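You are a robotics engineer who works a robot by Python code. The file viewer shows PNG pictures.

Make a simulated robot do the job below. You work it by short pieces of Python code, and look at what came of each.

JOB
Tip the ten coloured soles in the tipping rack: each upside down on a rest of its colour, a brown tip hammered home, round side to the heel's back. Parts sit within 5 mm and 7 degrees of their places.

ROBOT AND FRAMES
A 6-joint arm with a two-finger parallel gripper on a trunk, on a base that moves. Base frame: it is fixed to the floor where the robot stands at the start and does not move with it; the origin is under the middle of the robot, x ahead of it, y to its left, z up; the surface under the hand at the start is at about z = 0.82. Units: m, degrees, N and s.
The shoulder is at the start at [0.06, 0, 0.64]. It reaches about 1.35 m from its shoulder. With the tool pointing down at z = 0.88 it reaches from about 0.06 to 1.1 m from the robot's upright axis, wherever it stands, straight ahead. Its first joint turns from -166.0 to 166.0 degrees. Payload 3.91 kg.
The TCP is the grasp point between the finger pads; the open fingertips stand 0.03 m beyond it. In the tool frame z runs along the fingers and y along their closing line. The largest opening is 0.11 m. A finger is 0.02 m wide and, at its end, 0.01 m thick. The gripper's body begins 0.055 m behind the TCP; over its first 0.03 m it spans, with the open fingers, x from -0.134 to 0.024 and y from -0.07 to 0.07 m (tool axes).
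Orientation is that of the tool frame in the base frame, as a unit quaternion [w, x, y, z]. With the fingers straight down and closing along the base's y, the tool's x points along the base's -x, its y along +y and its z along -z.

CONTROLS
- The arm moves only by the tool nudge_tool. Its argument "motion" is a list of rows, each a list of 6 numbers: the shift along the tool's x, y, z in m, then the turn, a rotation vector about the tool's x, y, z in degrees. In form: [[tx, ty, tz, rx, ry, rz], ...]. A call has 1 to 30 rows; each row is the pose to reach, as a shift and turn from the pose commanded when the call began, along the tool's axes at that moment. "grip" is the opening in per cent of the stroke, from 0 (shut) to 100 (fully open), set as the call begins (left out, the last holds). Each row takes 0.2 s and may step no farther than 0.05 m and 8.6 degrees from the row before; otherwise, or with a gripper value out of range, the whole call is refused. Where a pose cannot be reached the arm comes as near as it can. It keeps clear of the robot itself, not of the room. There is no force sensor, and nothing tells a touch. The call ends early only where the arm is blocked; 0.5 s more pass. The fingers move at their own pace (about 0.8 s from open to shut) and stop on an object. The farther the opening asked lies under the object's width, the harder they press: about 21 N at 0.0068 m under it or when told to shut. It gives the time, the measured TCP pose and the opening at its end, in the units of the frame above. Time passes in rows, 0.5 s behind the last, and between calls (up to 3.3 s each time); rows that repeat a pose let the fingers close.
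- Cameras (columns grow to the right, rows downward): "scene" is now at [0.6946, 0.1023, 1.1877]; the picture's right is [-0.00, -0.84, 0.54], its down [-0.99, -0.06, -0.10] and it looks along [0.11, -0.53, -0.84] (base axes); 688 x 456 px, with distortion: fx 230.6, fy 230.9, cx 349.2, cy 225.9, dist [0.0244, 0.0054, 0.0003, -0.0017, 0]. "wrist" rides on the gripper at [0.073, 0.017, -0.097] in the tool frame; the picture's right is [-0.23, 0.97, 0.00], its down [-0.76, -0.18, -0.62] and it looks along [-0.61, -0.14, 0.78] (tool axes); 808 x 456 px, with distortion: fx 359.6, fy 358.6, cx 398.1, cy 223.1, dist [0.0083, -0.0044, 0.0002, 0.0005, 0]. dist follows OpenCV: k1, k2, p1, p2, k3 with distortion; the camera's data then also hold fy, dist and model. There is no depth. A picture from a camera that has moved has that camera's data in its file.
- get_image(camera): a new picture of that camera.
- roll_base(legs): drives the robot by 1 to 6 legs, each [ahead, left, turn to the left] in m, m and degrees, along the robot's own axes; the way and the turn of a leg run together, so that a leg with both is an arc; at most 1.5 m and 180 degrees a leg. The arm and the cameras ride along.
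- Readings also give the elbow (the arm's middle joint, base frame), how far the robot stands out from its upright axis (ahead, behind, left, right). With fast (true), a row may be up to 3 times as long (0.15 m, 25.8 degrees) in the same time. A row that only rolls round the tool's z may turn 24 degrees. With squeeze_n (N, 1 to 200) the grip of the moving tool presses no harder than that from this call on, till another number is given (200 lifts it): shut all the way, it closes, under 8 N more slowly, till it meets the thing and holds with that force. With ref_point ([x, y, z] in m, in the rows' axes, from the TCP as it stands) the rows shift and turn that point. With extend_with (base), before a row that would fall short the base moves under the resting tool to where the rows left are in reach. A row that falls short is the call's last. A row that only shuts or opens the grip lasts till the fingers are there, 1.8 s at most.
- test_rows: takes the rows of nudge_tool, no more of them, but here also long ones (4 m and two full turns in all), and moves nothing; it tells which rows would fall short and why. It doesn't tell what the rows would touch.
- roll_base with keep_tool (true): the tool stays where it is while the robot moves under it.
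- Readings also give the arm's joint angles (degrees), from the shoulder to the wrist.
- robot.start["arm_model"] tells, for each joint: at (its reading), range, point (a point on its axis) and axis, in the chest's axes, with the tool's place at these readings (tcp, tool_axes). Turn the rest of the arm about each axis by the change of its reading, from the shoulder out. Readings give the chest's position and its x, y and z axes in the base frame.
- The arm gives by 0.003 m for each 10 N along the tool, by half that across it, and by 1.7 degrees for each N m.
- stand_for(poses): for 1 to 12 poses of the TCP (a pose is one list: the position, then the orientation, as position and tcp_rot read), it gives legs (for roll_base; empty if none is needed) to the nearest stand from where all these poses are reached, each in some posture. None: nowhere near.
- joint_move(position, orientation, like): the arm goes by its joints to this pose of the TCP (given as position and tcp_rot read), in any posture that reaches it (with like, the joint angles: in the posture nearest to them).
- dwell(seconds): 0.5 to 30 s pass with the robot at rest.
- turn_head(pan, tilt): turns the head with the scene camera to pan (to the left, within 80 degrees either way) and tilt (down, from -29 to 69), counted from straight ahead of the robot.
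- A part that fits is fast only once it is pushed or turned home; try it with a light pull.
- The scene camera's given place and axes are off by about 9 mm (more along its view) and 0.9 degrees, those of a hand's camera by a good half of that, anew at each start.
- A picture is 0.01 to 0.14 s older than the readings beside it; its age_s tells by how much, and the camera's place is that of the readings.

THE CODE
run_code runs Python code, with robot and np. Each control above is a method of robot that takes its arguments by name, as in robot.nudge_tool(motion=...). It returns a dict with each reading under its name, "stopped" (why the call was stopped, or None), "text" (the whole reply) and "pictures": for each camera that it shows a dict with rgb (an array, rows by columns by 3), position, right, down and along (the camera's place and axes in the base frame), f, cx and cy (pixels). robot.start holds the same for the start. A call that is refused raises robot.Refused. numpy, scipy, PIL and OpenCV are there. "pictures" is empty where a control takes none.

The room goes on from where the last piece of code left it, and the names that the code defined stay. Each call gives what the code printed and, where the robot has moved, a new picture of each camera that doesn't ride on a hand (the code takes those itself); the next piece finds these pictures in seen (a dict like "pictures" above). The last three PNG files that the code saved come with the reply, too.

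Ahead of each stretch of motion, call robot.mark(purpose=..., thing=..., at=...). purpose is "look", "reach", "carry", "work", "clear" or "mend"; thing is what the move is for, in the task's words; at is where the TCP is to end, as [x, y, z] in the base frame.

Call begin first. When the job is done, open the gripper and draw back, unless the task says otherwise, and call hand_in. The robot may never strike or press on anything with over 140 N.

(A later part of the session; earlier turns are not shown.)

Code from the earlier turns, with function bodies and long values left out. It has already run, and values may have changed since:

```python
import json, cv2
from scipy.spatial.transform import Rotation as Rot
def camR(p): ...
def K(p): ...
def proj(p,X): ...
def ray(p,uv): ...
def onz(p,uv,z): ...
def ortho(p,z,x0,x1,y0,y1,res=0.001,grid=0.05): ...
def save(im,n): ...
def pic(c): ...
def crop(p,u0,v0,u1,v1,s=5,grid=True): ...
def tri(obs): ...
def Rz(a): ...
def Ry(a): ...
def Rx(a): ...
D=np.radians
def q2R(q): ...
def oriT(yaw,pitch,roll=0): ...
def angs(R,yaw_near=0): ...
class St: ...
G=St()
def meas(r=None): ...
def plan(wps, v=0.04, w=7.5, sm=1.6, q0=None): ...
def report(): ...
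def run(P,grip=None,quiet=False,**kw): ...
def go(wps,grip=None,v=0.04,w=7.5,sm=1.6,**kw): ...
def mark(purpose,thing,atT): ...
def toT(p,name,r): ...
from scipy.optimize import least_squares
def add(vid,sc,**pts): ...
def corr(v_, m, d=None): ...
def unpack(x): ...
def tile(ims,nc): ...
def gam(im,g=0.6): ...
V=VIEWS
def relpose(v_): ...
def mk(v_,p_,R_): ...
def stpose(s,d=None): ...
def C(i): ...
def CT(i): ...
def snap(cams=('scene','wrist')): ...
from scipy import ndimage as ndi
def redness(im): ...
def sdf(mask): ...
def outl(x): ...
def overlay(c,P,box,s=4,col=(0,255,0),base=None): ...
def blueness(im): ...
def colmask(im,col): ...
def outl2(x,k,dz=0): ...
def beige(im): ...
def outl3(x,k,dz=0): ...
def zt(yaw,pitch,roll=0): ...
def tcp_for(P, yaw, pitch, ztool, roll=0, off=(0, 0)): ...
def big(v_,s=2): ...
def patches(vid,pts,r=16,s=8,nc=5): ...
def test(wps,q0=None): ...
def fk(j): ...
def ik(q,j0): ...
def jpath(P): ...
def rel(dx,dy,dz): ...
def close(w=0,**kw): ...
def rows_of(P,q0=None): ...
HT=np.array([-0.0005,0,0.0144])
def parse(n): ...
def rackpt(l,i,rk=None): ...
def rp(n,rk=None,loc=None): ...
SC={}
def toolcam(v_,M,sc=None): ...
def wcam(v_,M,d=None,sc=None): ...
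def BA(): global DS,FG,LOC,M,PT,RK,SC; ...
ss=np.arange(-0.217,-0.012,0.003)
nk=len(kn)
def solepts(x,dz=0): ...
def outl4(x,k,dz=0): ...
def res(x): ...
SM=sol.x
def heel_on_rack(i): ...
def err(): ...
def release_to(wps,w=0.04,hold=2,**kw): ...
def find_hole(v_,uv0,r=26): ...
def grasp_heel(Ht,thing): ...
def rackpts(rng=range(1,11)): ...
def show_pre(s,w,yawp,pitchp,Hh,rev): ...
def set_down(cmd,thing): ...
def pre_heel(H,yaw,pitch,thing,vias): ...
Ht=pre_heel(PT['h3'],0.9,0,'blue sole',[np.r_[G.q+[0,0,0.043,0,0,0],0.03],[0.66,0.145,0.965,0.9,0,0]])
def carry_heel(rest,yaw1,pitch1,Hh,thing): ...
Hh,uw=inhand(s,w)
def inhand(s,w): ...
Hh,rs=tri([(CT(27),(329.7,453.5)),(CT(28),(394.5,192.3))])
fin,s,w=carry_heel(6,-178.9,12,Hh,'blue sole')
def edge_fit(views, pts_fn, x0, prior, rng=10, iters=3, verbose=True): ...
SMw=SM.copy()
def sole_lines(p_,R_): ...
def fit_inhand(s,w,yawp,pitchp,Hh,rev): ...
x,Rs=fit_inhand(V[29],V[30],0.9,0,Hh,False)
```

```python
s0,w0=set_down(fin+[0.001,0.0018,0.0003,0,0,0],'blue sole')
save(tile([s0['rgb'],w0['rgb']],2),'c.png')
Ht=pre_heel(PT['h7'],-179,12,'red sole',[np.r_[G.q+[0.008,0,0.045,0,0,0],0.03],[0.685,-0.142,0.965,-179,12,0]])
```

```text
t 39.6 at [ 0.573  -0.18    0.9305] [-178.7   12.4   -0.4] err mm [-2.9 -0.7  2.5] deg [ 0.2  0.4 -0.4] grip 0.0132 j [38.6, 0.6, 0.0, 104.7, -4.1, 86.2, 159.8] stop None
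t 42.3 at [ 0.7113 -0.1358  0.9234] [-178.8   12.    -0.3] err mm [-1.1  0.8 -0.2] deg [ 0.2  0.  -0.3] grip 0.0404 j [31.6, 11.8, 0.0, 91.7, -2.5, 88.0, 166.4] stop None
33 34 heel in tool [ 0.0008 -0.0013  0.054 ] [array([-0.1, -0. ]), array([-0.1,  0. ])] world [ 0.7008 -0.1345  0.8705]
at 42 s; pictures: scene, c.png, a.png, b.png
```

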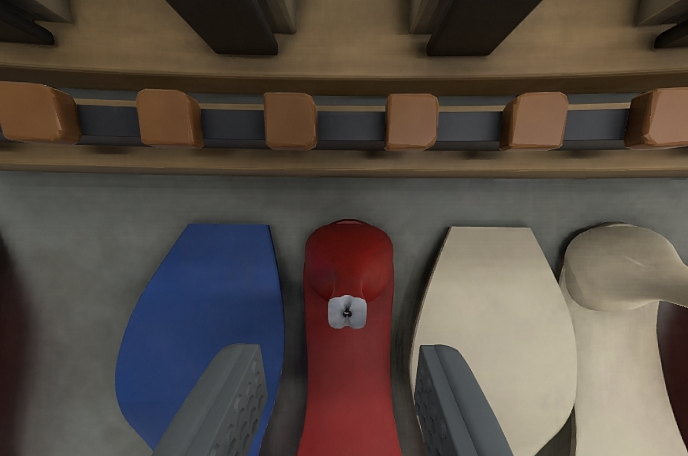

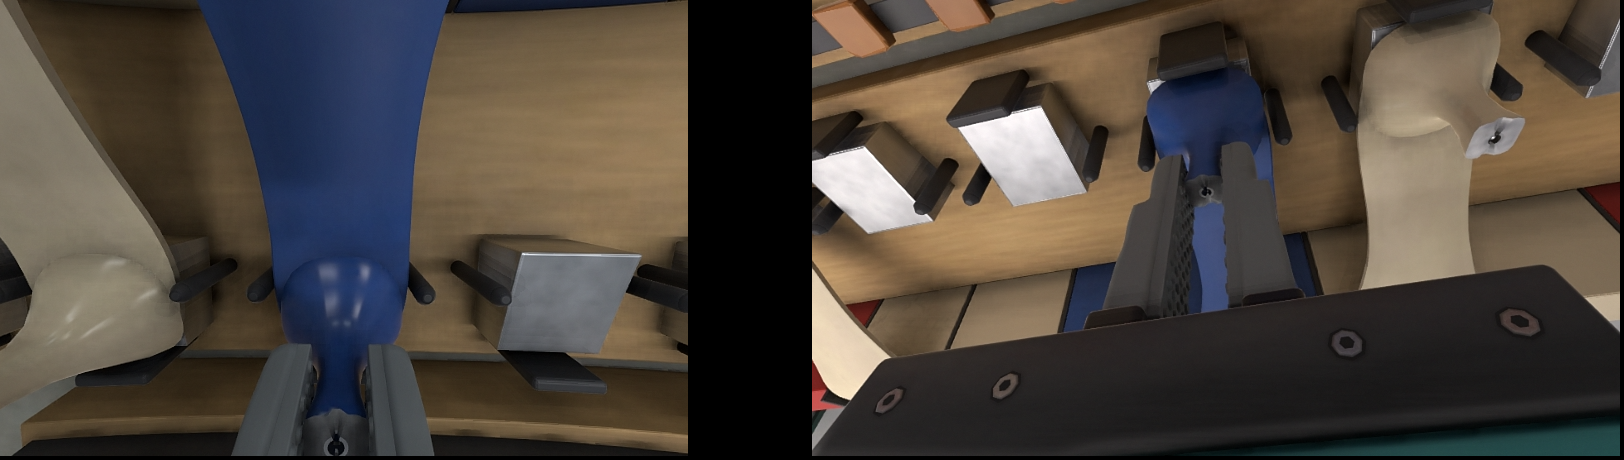

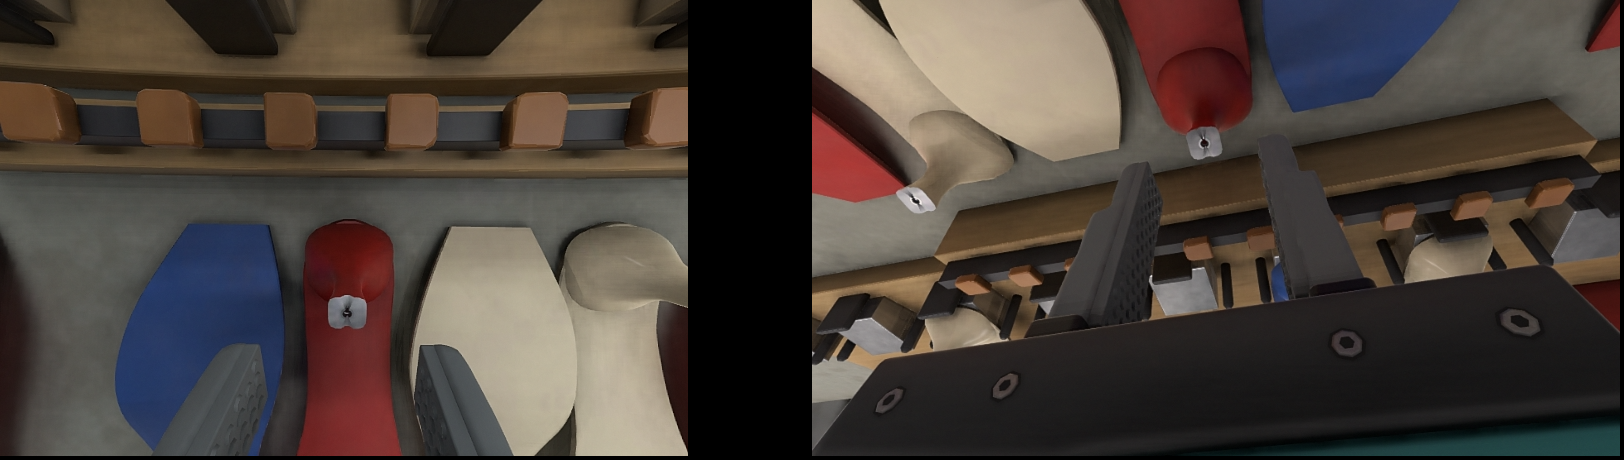

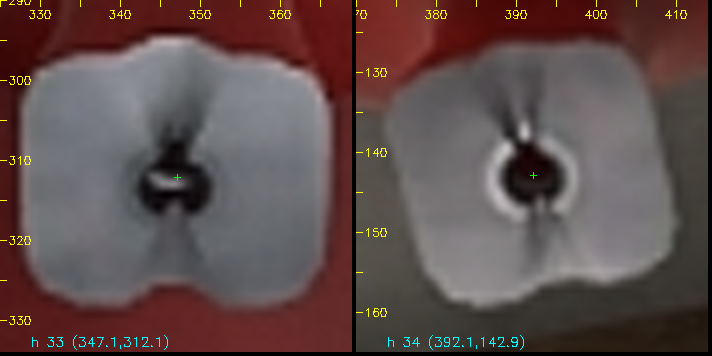

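```python
s,w=grasp_heel(Ht,'red sole'); Hh,uw=inhand(s,w); print(Hh,uw)
save(tile(patches(w['id'],{'h':uw},22,8)+[crop(s,300,412,372,456,8)],2),'c.png')
assert 0.011<G.last['grip_width']<0.016 and np.linalg.norm(Hh-HT)<0.004
Hh[1]=0
fin,s,w=carry_heel(9,1.1,0,Hh,'red sole')
show_pre(s,w,-179,12,Hh,True); x,Rs=fit_inhand(s,w,-179,12,Hh,True)
```

```text
t 43.3 at [ 0.7053 -0.1351  0.8849] [-178.8   11.9   -0.3] err mm [0.5 0.3 0.2] deg [ 0.2 -0.1 -0.3] grip 0.0404 j [31.7, 11.9, 0.0, 95.7, -2.5, 83.8, 166.5] stop None
t 43.8 at [ 0.7054 -0.1352  0.8845] [-178.8   12.1    0.2] err mm [ 0.6  0.3 -0.2] deg [0.2 0.1 0.2] grip 0.0135 j [31.6, 11.9, 0.0, 95.7, -3.0, 83.8, 166.8] stop None
[-0.0016  0.0001  0.0144] [395.875 196.875]
t 49.5 at [ 0.5716 -0.4569  0.9568] [ 0.8 -0.1 -0.1] err mm [-0.7  0.6 -1.8] deg [-0.3 -0.1 -0.1] grip 0.0134 j [61.9, 10.2, 0.0, 89.8, -0.1, 79.8, -43.8] stop None
37 38
edges 24 median 0.62
roll,pitch,yaw in hand [-1.9343  5.3033 -0.4949] lateral offset at seat, ball (mm) [np.float64(-1.547750249506206), np.float64(0.6285749524509482)]
at 49 s; pictures: scene, c.png, a.png, b.png
```

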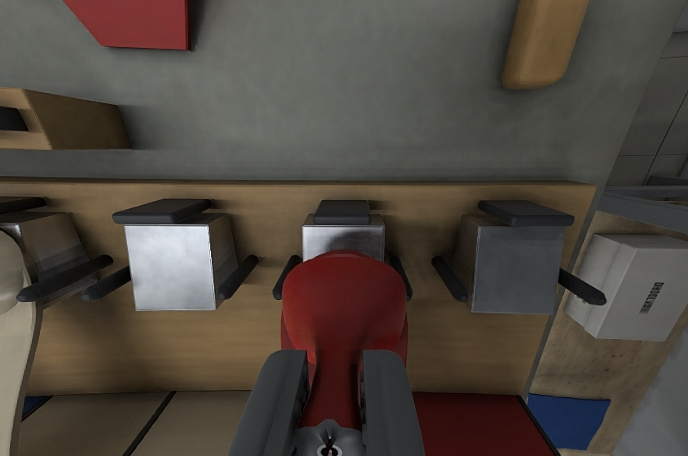

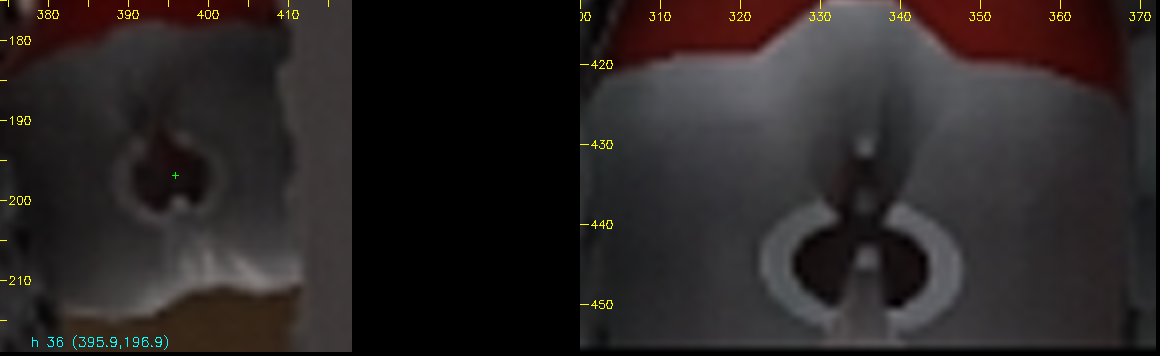

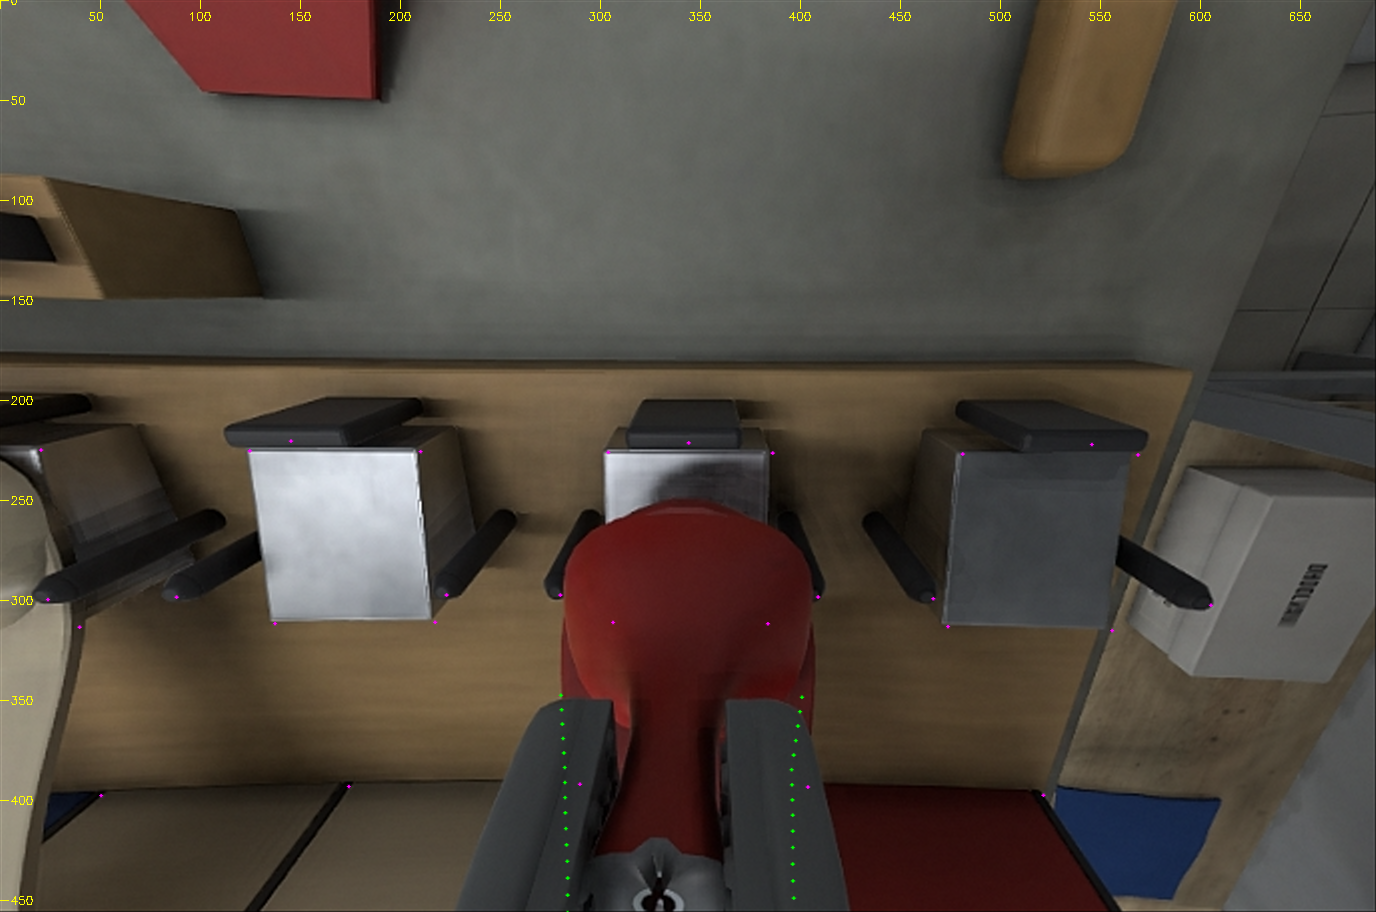

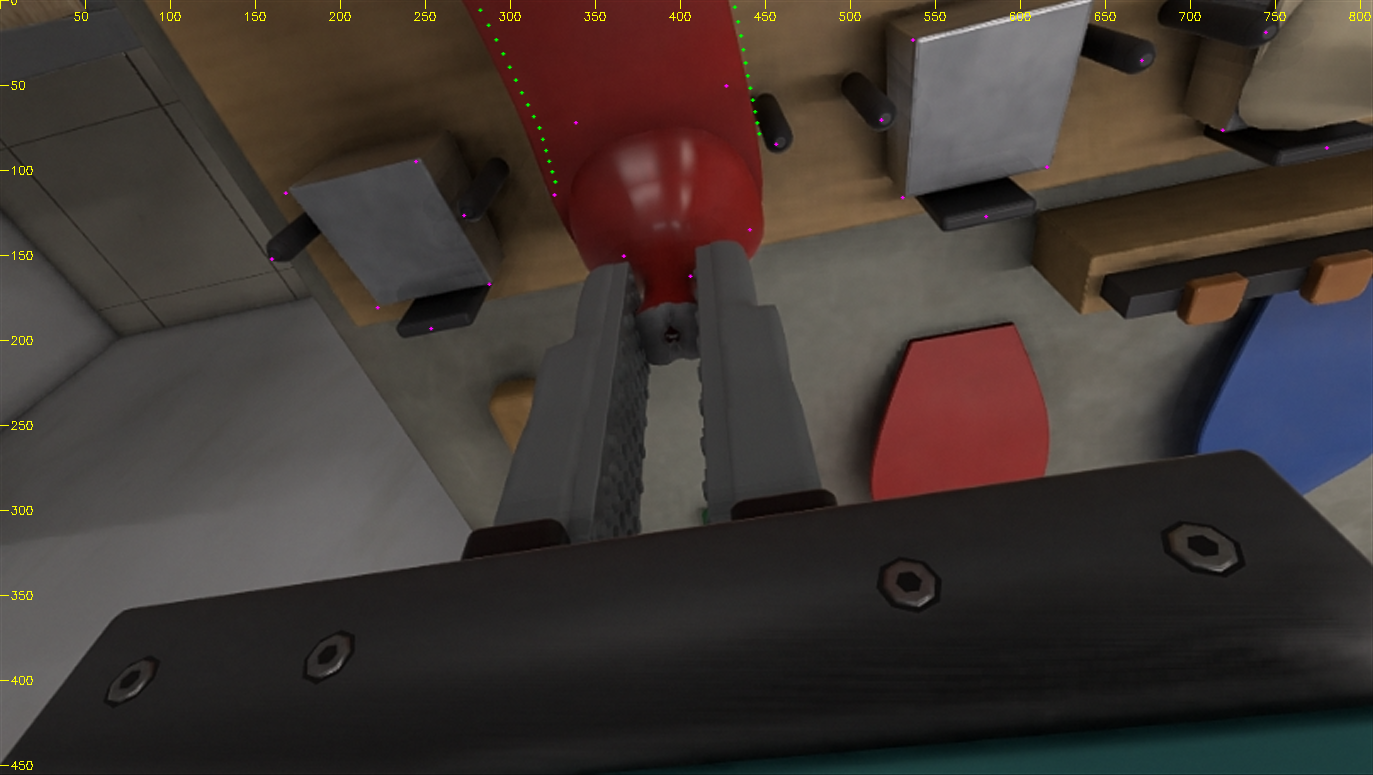

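```python
Hh,rs=tri([(CT(37),(329.5,451.3)),(CT(38),(395.3,197))]); print(Hh,rs)
fin=tcp_for(heel_on_rack(9),1.1,0,Hh[2],off=Hh[:2])
s0,w0=set_down(fin+[0.001,0.0015,0.0003,0.1,0,0],'red sole')
save(tile([s0['rgb'],w0['rgb']],2),'c.png')
Ht=pre_heel(PT['h5'],0.9,0,'beige sole',[np.r_[G.q+[0.0,0,0.045,0,0,0],0.03],[0.64,-0.38,0.985,0.9,0,0],[0.695,-0.03,0.965,0.9,0,0]])
```

```text
[-0.0009  0.      0.0133] [array([-0.2, -0.1]), array([-0.1,  0. ])]
t 50.5 at [ 0.5754 -0.4559  0.9294] [ 1.4 -0.2 -0. ] err mm [-0.6  0.2  1.5] deg [ 0.2 -0.2 -0. ] grip 0.0134 j [61.6, 10.7, 0.0, 92.2, -0.1, 77.1, -43.9] stop None
t 54.8 at [0.7011 0.0099 0.925 ] [0.8 0.1 0.1] err mm [ 1.6 -0.4 -0.5] deg [-0.1  0.1  0.1] grip 0.0401 j [19.9, 5.1, 0.0, 99.5, 0.1, 75.2, -1.7] stop None
41 42 heel in tool [0.0007 0.0009 0.0543] [array([0.3, 0.1]), array([ 0.3, -0. ])] world [0.7004 0.0109 0.8707]
at 55 s; pictures: scene, c.png, a.png, b.png
```

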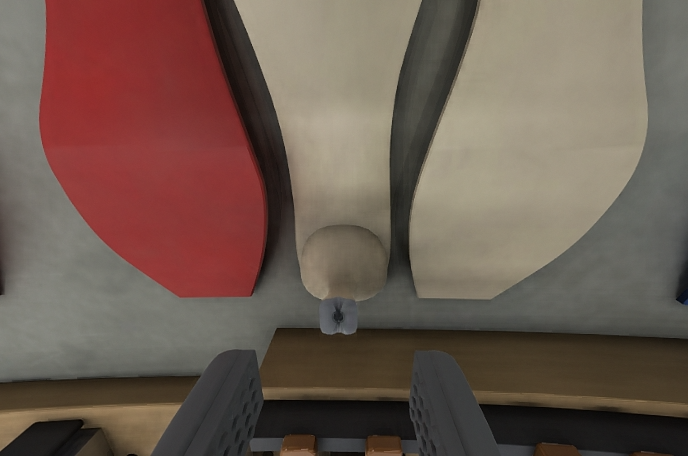

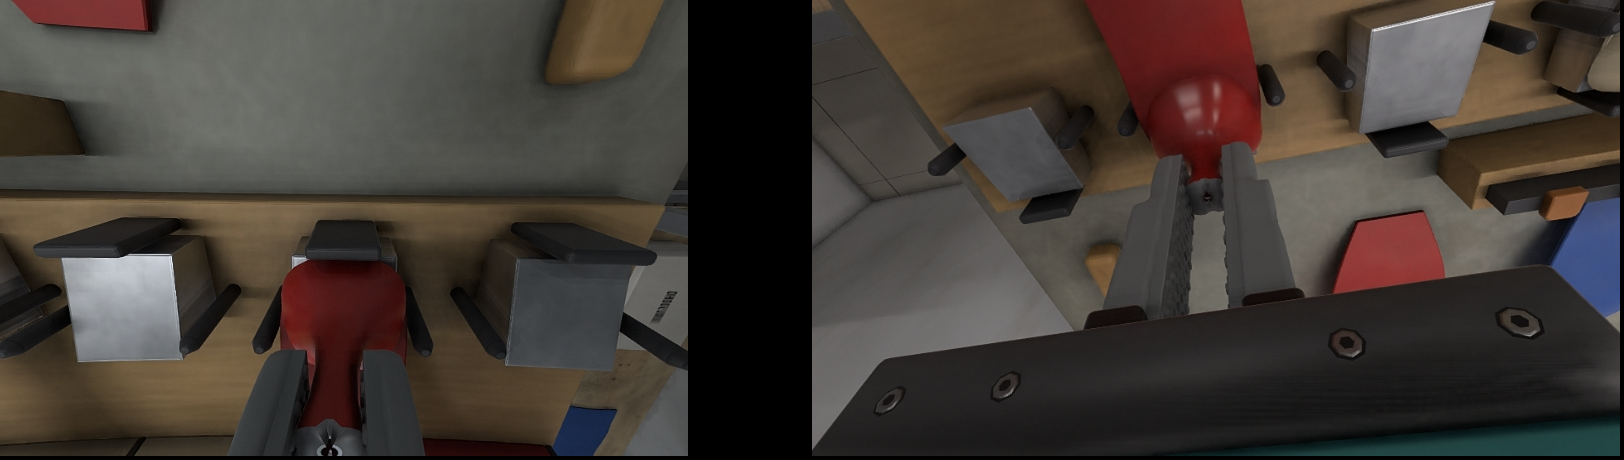

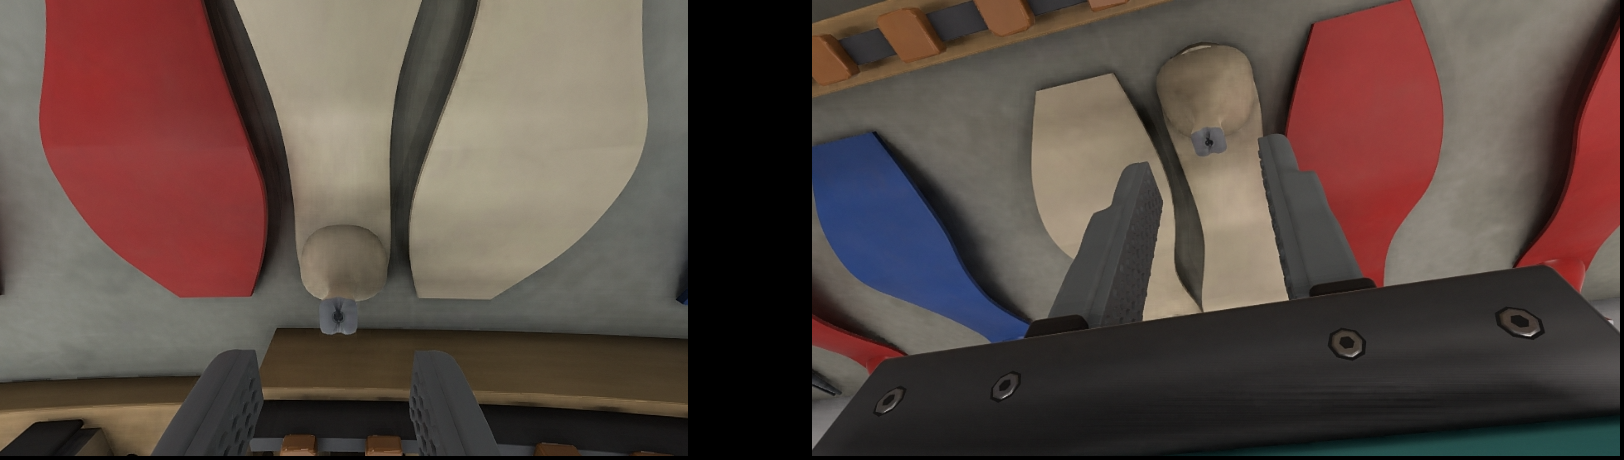

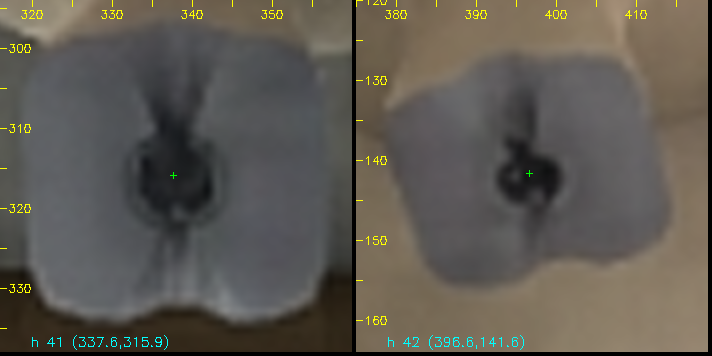

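```python
s,w=grasp_heel(Ht,'beige sole'); Hh,uw=inhand(s,w); print(Hh,uw)
assert 0.011<G.last['grip_width']<0.016 and np.linalg.norm(Hh-HT)<0.004
Hh[1]=0
fin,s,w=carry_heel(8,-178.9,12,Hh,'beige sole')
save(tile([crop(w,372,172,420,220,8),crop(s,300,412,372,456,8)],2),'c.png')
show_pre(s,w,0.9,0,Hh,False); x,Rs=fit_inhand(s,w,0.9,0,Hh,False)
```

```text
t 55.8 at [0.6966 0.011  0.8857] [0.8 0.1 0.2] err mm [-2.1 -0.2  0.1] deg [-0.1  0.1  0.2] grip 0.0401 j [19.8, 5.6, 0.0, 103.1, 0.2, 71.1, -1.7] stop None
t 56.6 at [0.6967 0.0107 0.8854] [ 0.8 -0.   0.2] err mm [-2.  -0.5 -0.2] deg [-0.1 -0.   0.2] grip 0.0135 j [19.9, 5.6, 0.0, 103.1, 0.3, 71.1, -1.8] stop None
[-0.0028  0.      0.0144] [396.375 199.625]
t 62.4 at [ 0.5777 -0.3671  0.9589] [-178.5   12.1   -0.3] err mm [-0.9 -1.8  1.2] deg [ 0.4  0.1 -0.3] grip 0.0135 j [53.5, 8.6, 0.0, 92.3, -6.8, 89.0, 144.9] stop None
45 46
edges 48 median 0.59
roll,pitch,yaw in hand [-0.7427  1.4176  0.8748] lateral offset at seat, ball (mm) [np.float64(-0.7066859293677141), np.float64(-2.620830335197256)]
at 62 s; pictures: scene, c.png, a.png, b.png
```

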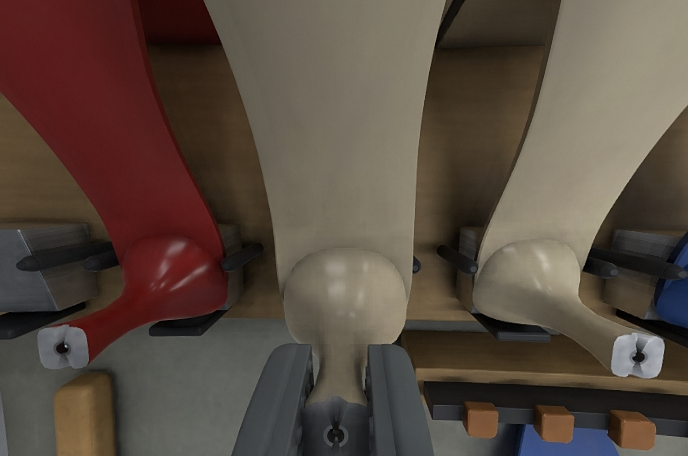

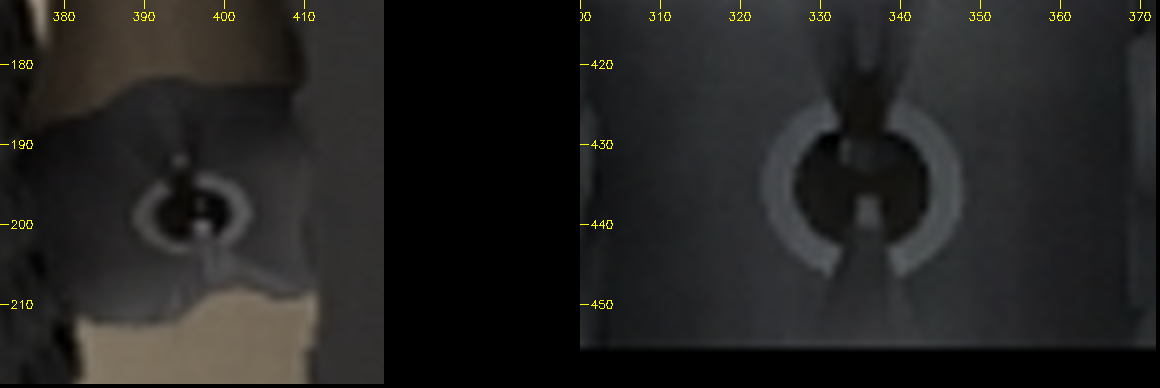

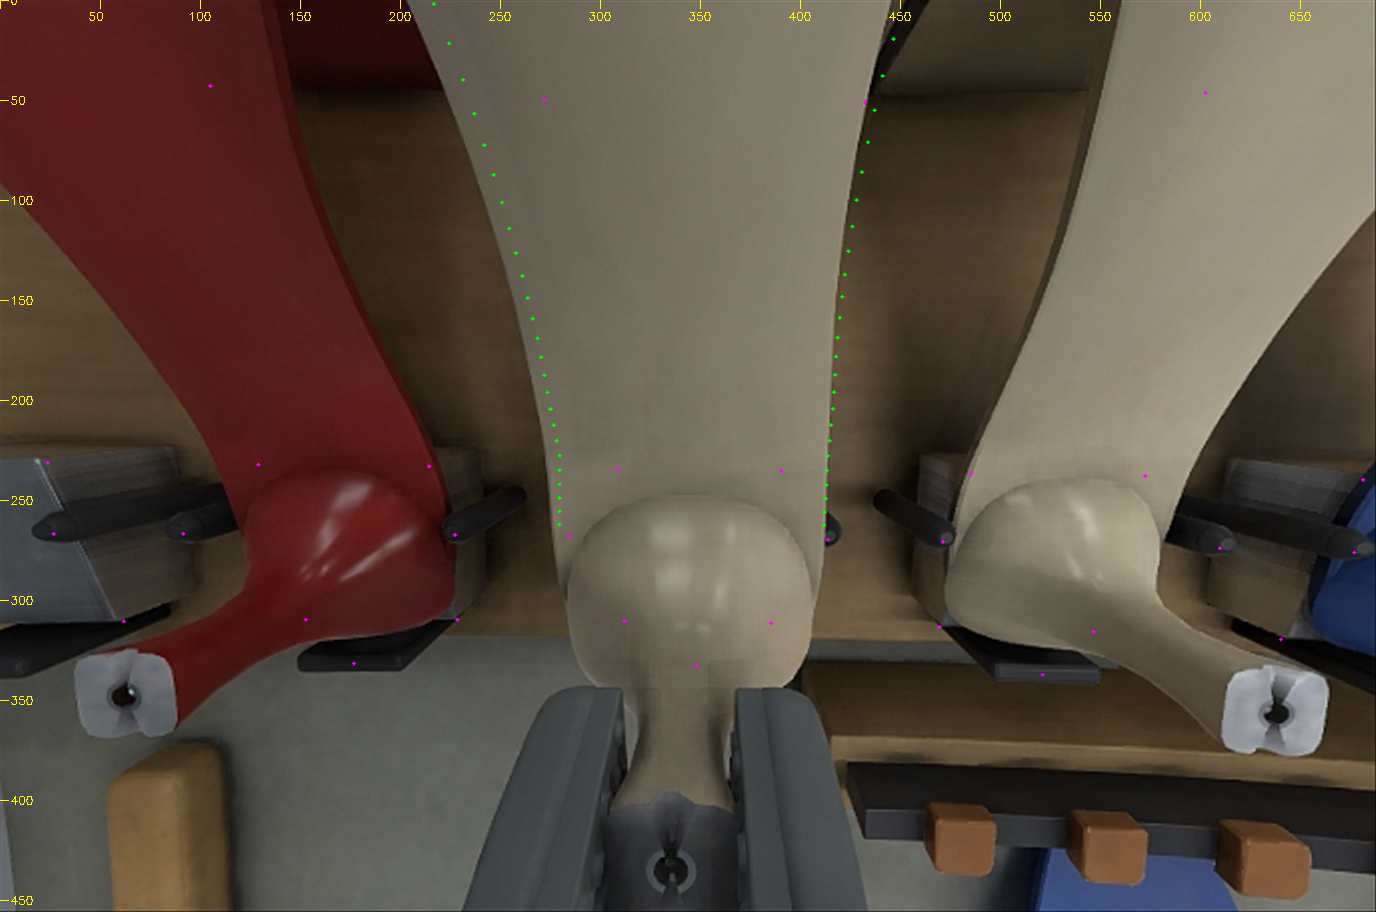

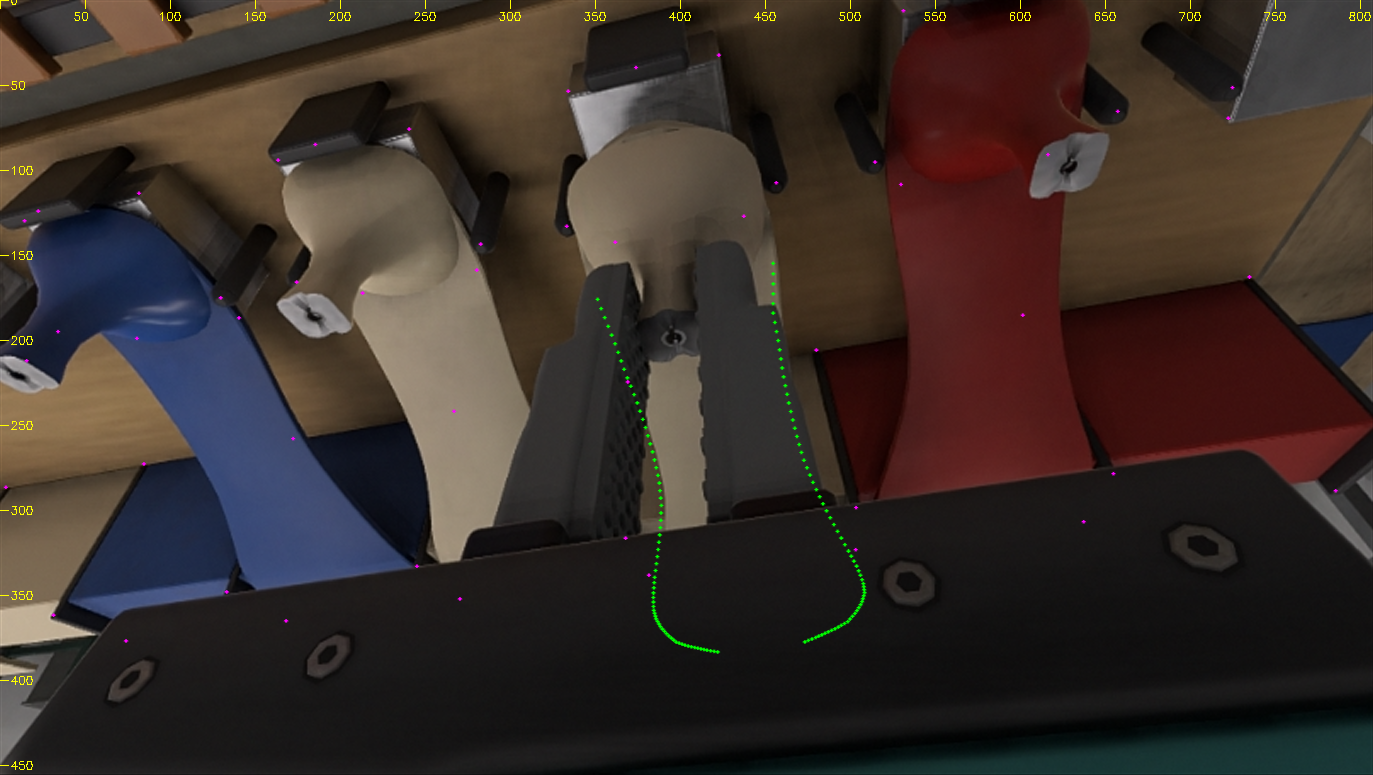

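```python
Hh,rs=tri([(CT(45),(335.3,435.3)),(CT(46),(396,198.5))]); print(Hh,rs)
print('pliers',onz(C(17),[(90,375),(5,382)],0.826),'toe10',onz(C(17),[(189,223),(269,223)],0.8225),onz(C(37),[(101,46),(189,49)],0.8225))
print('heel9',tri([(C(45),(62,348)),(C(46),(629,97.5))])[0],heel_on_rack(9),'heel7',tri([(C(45),(638,356.5)),(C(46),(185,185))])[0],heel_on_rack(7))
fin=tcp_for(heel_on_rack(8),-179.7,12,Hh[2],off=Hh[:2])
s0,w0=set_down(fin+[0.0005,0.0012,0.0003,0,0,0],'beige sole')
save(tile([s0['rgb'],w0['rgb']],2),'c.png')
def waist_pose(H,yaw):
    # fingertip centre 75 mm before the heel top, 4.7 mm above the table
    P=np.array([H[0],H[1],0])+Rz(D(yaw))@np.array([-0.073,0,0.8247])
    return tcp_for(P,yaw,12,0.03)
H10=np.array([0.8925,-0.3545,0.870])
g=waist_pose(H10,1.1); pre=g+[-0.008,0,0.04,0,0,0]
q=G.q
P=plan([np.r_[q+[0.008,0,0.045,0,0,0],0.03],[0.60,-0.365,1.0,-165,12,0],[0.76,-0.355,0.99,-20,12,0],[0.785,-0.355,0.955,1.1,12,0],pre],w=8.4,sm=1.6)
P=np.r_[np.tile(G.q,(1,1)),P]; print(len(P))
t=robot.test_rows(motion=rows_of(P))['text']; print(t)
```

```text
[-0.002  0.     0.014] [array([-0.1, -0. ]), array([-0.1,  0. ])]
pliers [[ 0.7663 -0.4322  0.826 ]
 [ 0.7688 -0.4764  0.826 ]] toe10 [[ 0.6768 -0.3735  0.8225]
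 [ 0.6761 -0.3286  0.8225]] [[ 0.6772 -0.3274  0.8225]
 [ 0.6779 -0.3723  0.8225]]
heel9 [ 0.5749 -0.4574  0.9164] [ 0.5759 -0.4575  0.9142] heel7 [ 0.5727 -0.2726  0.9157] [ 0.5738 -0.2734  0.9141]
t 63.5 at [ 0.5793 -0.3637  0.9279] [-179.5   12.3    0.1] err mm [-1.   0.5  0.1] deg [0.2 0.3 0.1] grip 0.0135 j [53.1, 9.0, 0.0, 95.0, -7.1, 86.0, 146.6] stop None
28
every row is in reach
at 63 s; pictures: scene, c.png
```

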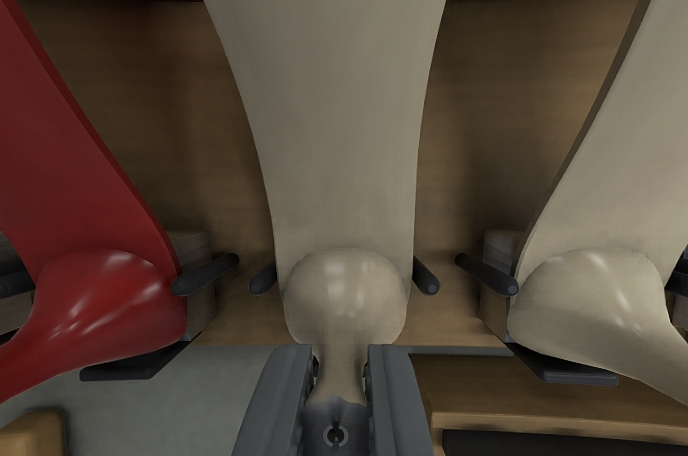

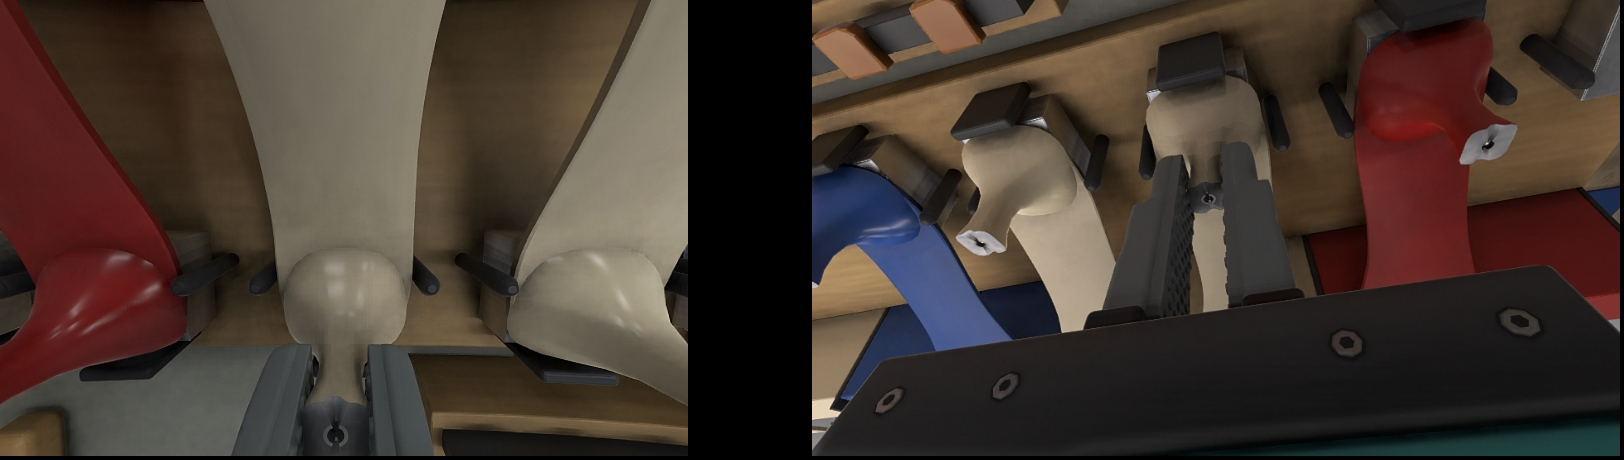

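```python
H10=np.array([0.894,-0.3505,0.870])
g=waist_pose(H10,1.1); pre=g+[-0.006,0,0.04,0,0,0]
q=G.q
P=plan([np.r_[q+[0.008,0,0.045,0,0,0],0.03],[0.60,-0.363,1.0,-165,12,0],[0.76,-0.352,0.99,-20,12,0],[0.785,-0.352,0.955,1.1,12,0],pre],w=8.4,sm=1.6)
P=np.r_[np.tile(G.q,(2,1)),P]
mark('reach','red sole',pre); run(P,grip=0.068)
s,w=snap(); SC[s['id']]=SC[7].copy(); print(s['id'],w['id'])
save(big(s),'a.png'); save(big(w,1.7),'b.png')
```

```text
t 70.2 at [ 0.8073 -0.3517  0.8934] [ 1.2 12.   0. ] err mm [-1.5  0.3 -0.6] deg [ 0.1 -0.   0. ] grip 0.0676 j [46.7, 20.5, 0.0, 82.7, 6.3, 66.1, -30.9] stop None
49 50
at 70 s; pictures: scene, a.png, b.png
```

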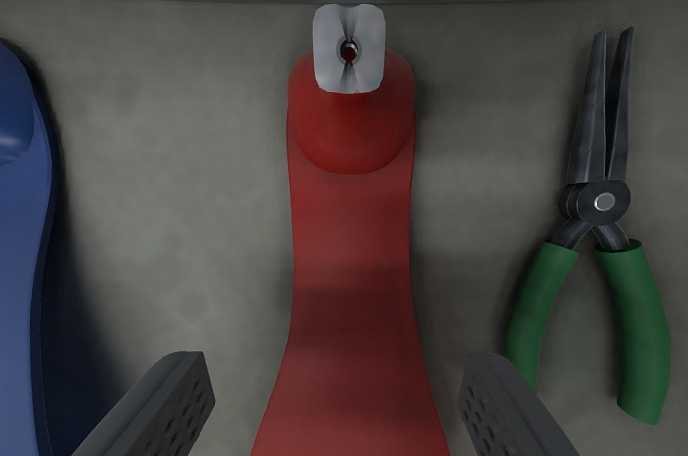

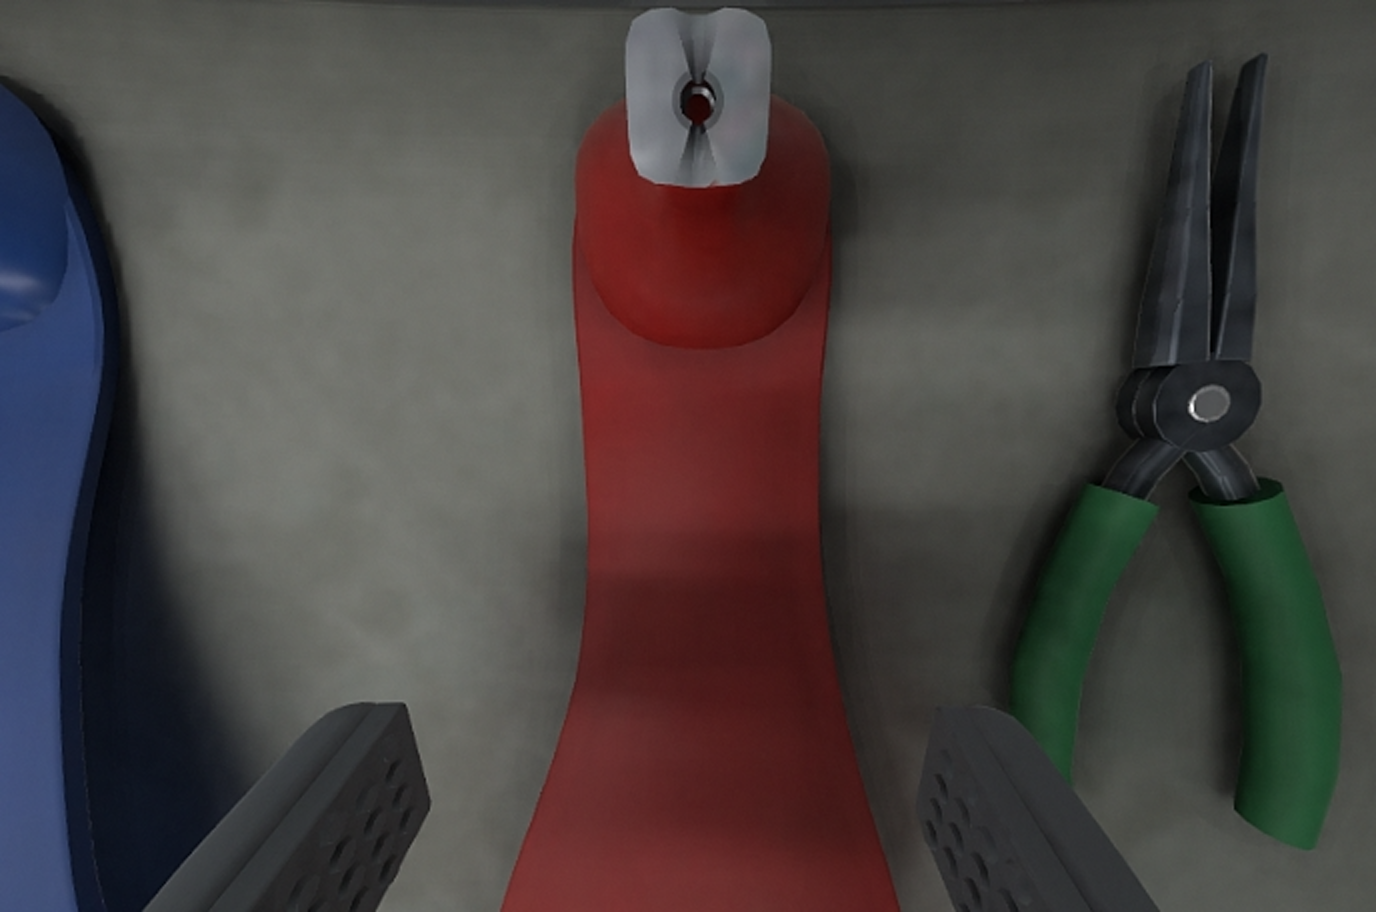

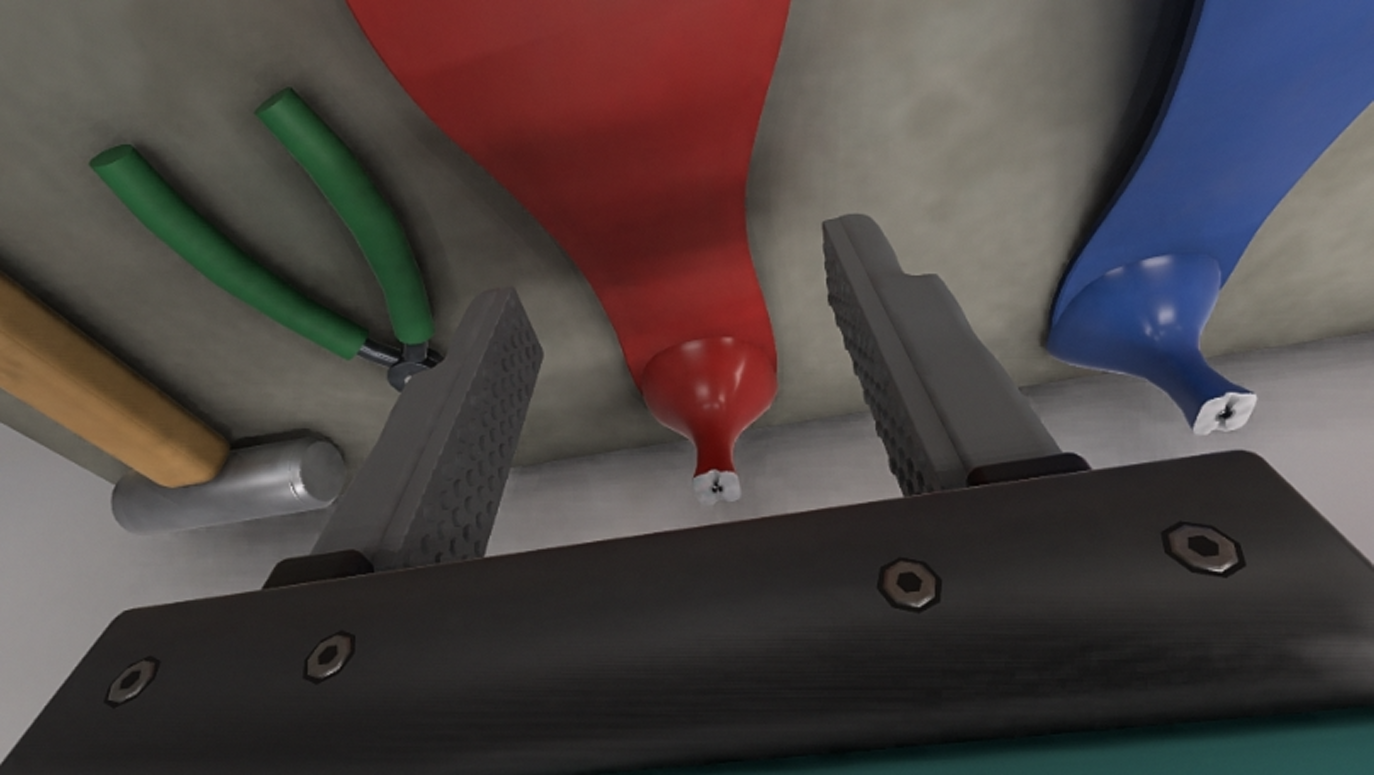

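```python
def fit_far(s,w,Hguess,valid_s,valid_w):
    tp,tR=stpose(s['st']); Hg=tR.T@(Hguess-tp)
    us=find_hole(s,proj(CT(s),Hg),r=30); uw=find_hole(w,proj(CT(w),Hg),r=16)
    Ht,rs=tri([(CT(s),us),(CT(w),uw)])
    Rb=tR.T@Rz(D(1.1))
    f=lambda x: sole_lines(Ht,Rb@Rot.from_rotvec(x,degrees=True).as_matrix())
    x=edge_fit([(CT(s),valid_s),(CT(w),valid_w)],f,np.zeros(3),np.array([.3,.3,1.5]))
    R_=Rb@Rot.from_rotvec(x,degrees=True).as_matrix(); L=np.concatenate(f(x))
    print(s['id'],w['id'],'heel tool',Ht,rs,'world',tp+tR@Ht,'rpy',x)
    a=overlay(CT(s),np.r_[L,[Ht]],(150,0,550,456),2); b=overlay(CT(w),np.r_[L,[Ht]],(180,0,540,330),2.7)
    save(tile([a,b],2),'a.png')
    return Ht,R_
Ht,Rs=fit_far(s,w,H10,lambda uv:uv[:,1]>0,lambda uv:uv[:,1]<215)
print('wall',onz(C(49),[(200,3),(350,5),(500,3)],0.82))
```

```text
edges 85 median 0.82
49 50 heel tool [-0.0839 -0.0027  0.0575] [array([0.9, 0.3]), array([0.5, 0. ])] world [ 0.9013 -0.3524  0.8545] rpy [-1.7041  2.8166  0.3121]
wall [[ 0.9355 -0.2945  0.82  ]
 [ 0.9364 -0.3526  0.82  ]
 [ 0.9366 -0.4098  0.82  ]]
at 70 s; pictures: a.png
```

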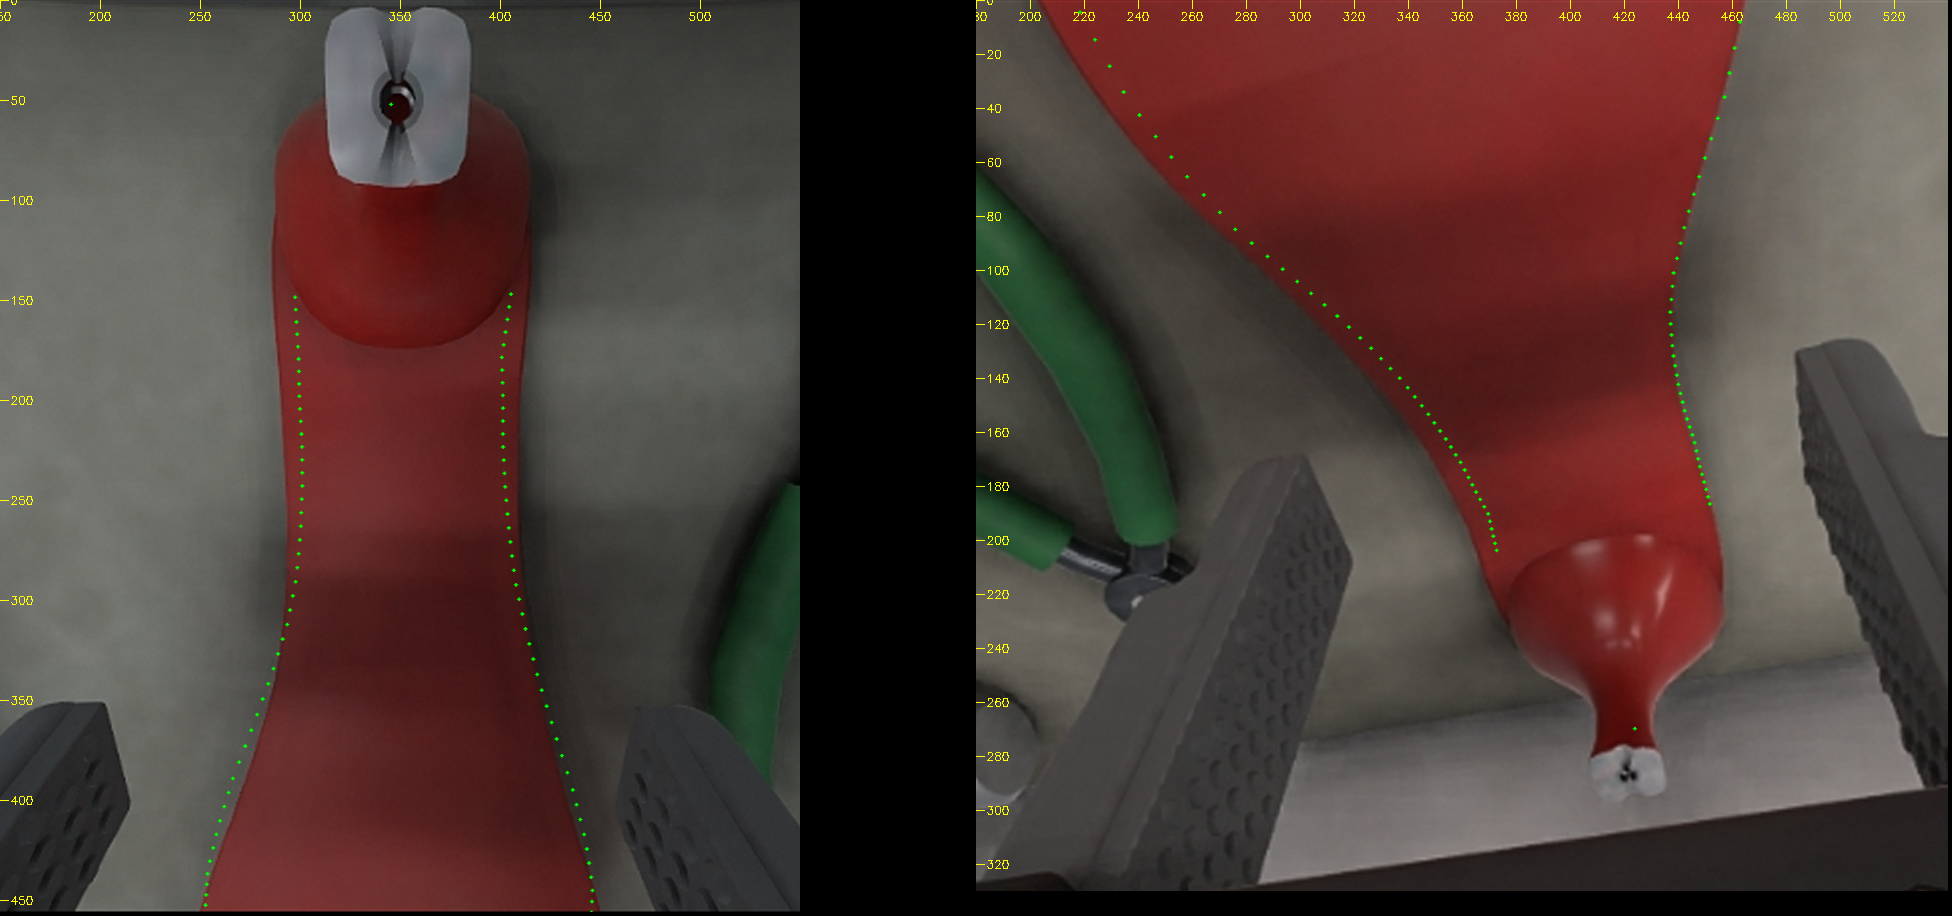

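```python
def dark_spot(v_,uv0,r,sig):
    im=v_['rgb'].astype(np.float32); R_=int(r+6*sig); u0,v0=int(uv0[0])-R_,int(uv0[1])-R_
    sub=cv2.warpAffine(im,np.array([[4,0,-4*u0],[0,4,-4*v0]],float),(8*R_,8*R_),flags=cv2.INTER_CUBIC,borderMode=cv2.BORDER_REPLICATE); g=sub.min(2)
    sc=cv2.GaussianBlur(g,(0,0),4*sig*2.2)-cv2.GaussianBlur(g,(0,0),4*sig)
    yy,xx=np.mgrid[:8*R_,:8*R_]; sc[np.hypot(xx/4+u0-uv0[0],yy/4+v0-uv0[1])>r]=-1e9
    y,x=np.unravel_index(np.argmax(sc),sc.shape); return np.array([u0+x/4,v0+y/4])
def hole_sig(c,P): return 0.0019*c['f']/((P-c['position'])@c['along'])*0.7
def fit_far(s,w,Hguess,valid_s,valid_w):
    tp,tR=stpose(s['st']); Hg=tR.T@(Hguess-tp); cs,cw=CT(s),CT(w)
    us=dark_spot(s,proj(cs,Hg),20,hole_sig(cs,Hg)); Hg=tR.T@(onz(C(s),us,0.8703)[0]-tp)
    uw=dark_spot(w,proj(cw,Hg),5,hole_sig(cw,Hg))
    Ht,rs=tri([(cs,us),(cw,uw)])
    Rb=tR.T@Rz(D(1.1))
    f=lambda x: sole_lines(Ht+np.r_[0,x[3],0],Rb@Rot.from_rotvec(x[:3],degrees=True).as_matrix())
    x=edge_fit([(cs,valid_s),(cw,valid_w)],f,np.zeros(4),np.array([.1,.1,1.5,0.001]))
    R_=Rb@Rot.from_rotvec(x[:3],degrees=True).as_matrix(); L=np.concatenate(f(x))
    print(s['id'],w['id'],'heel tool',Ht,rs,'world',tp+tR@Ht,'rpy',x)
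    a=overlay(cs,np.r_[L,[Ht]],(150,0,550,456),2); b=overlay(cw,np.r_[L,[Ht]],(180,0,540,330),2.7)
    save(tile([a,b],2),'a.png')
    return Ht,R_,x
Ht,Rs,x=fit_far(s,w,H10,lambda uv:uv[:,1]>0,lambda uv:uv[:,1]<215)
```

```text
edges 157 median 0.49
49 50 heel tool [-0.0781 -0.0038  0.0392] [array([1. , 0.3]), array([0.4, 0. ])] world [ 0.8919 -0.3538  0.8713] rpy [ 0.0052 -0.0109 -0.1414 -0.0007]
at 70 s; pictures: a.png
```

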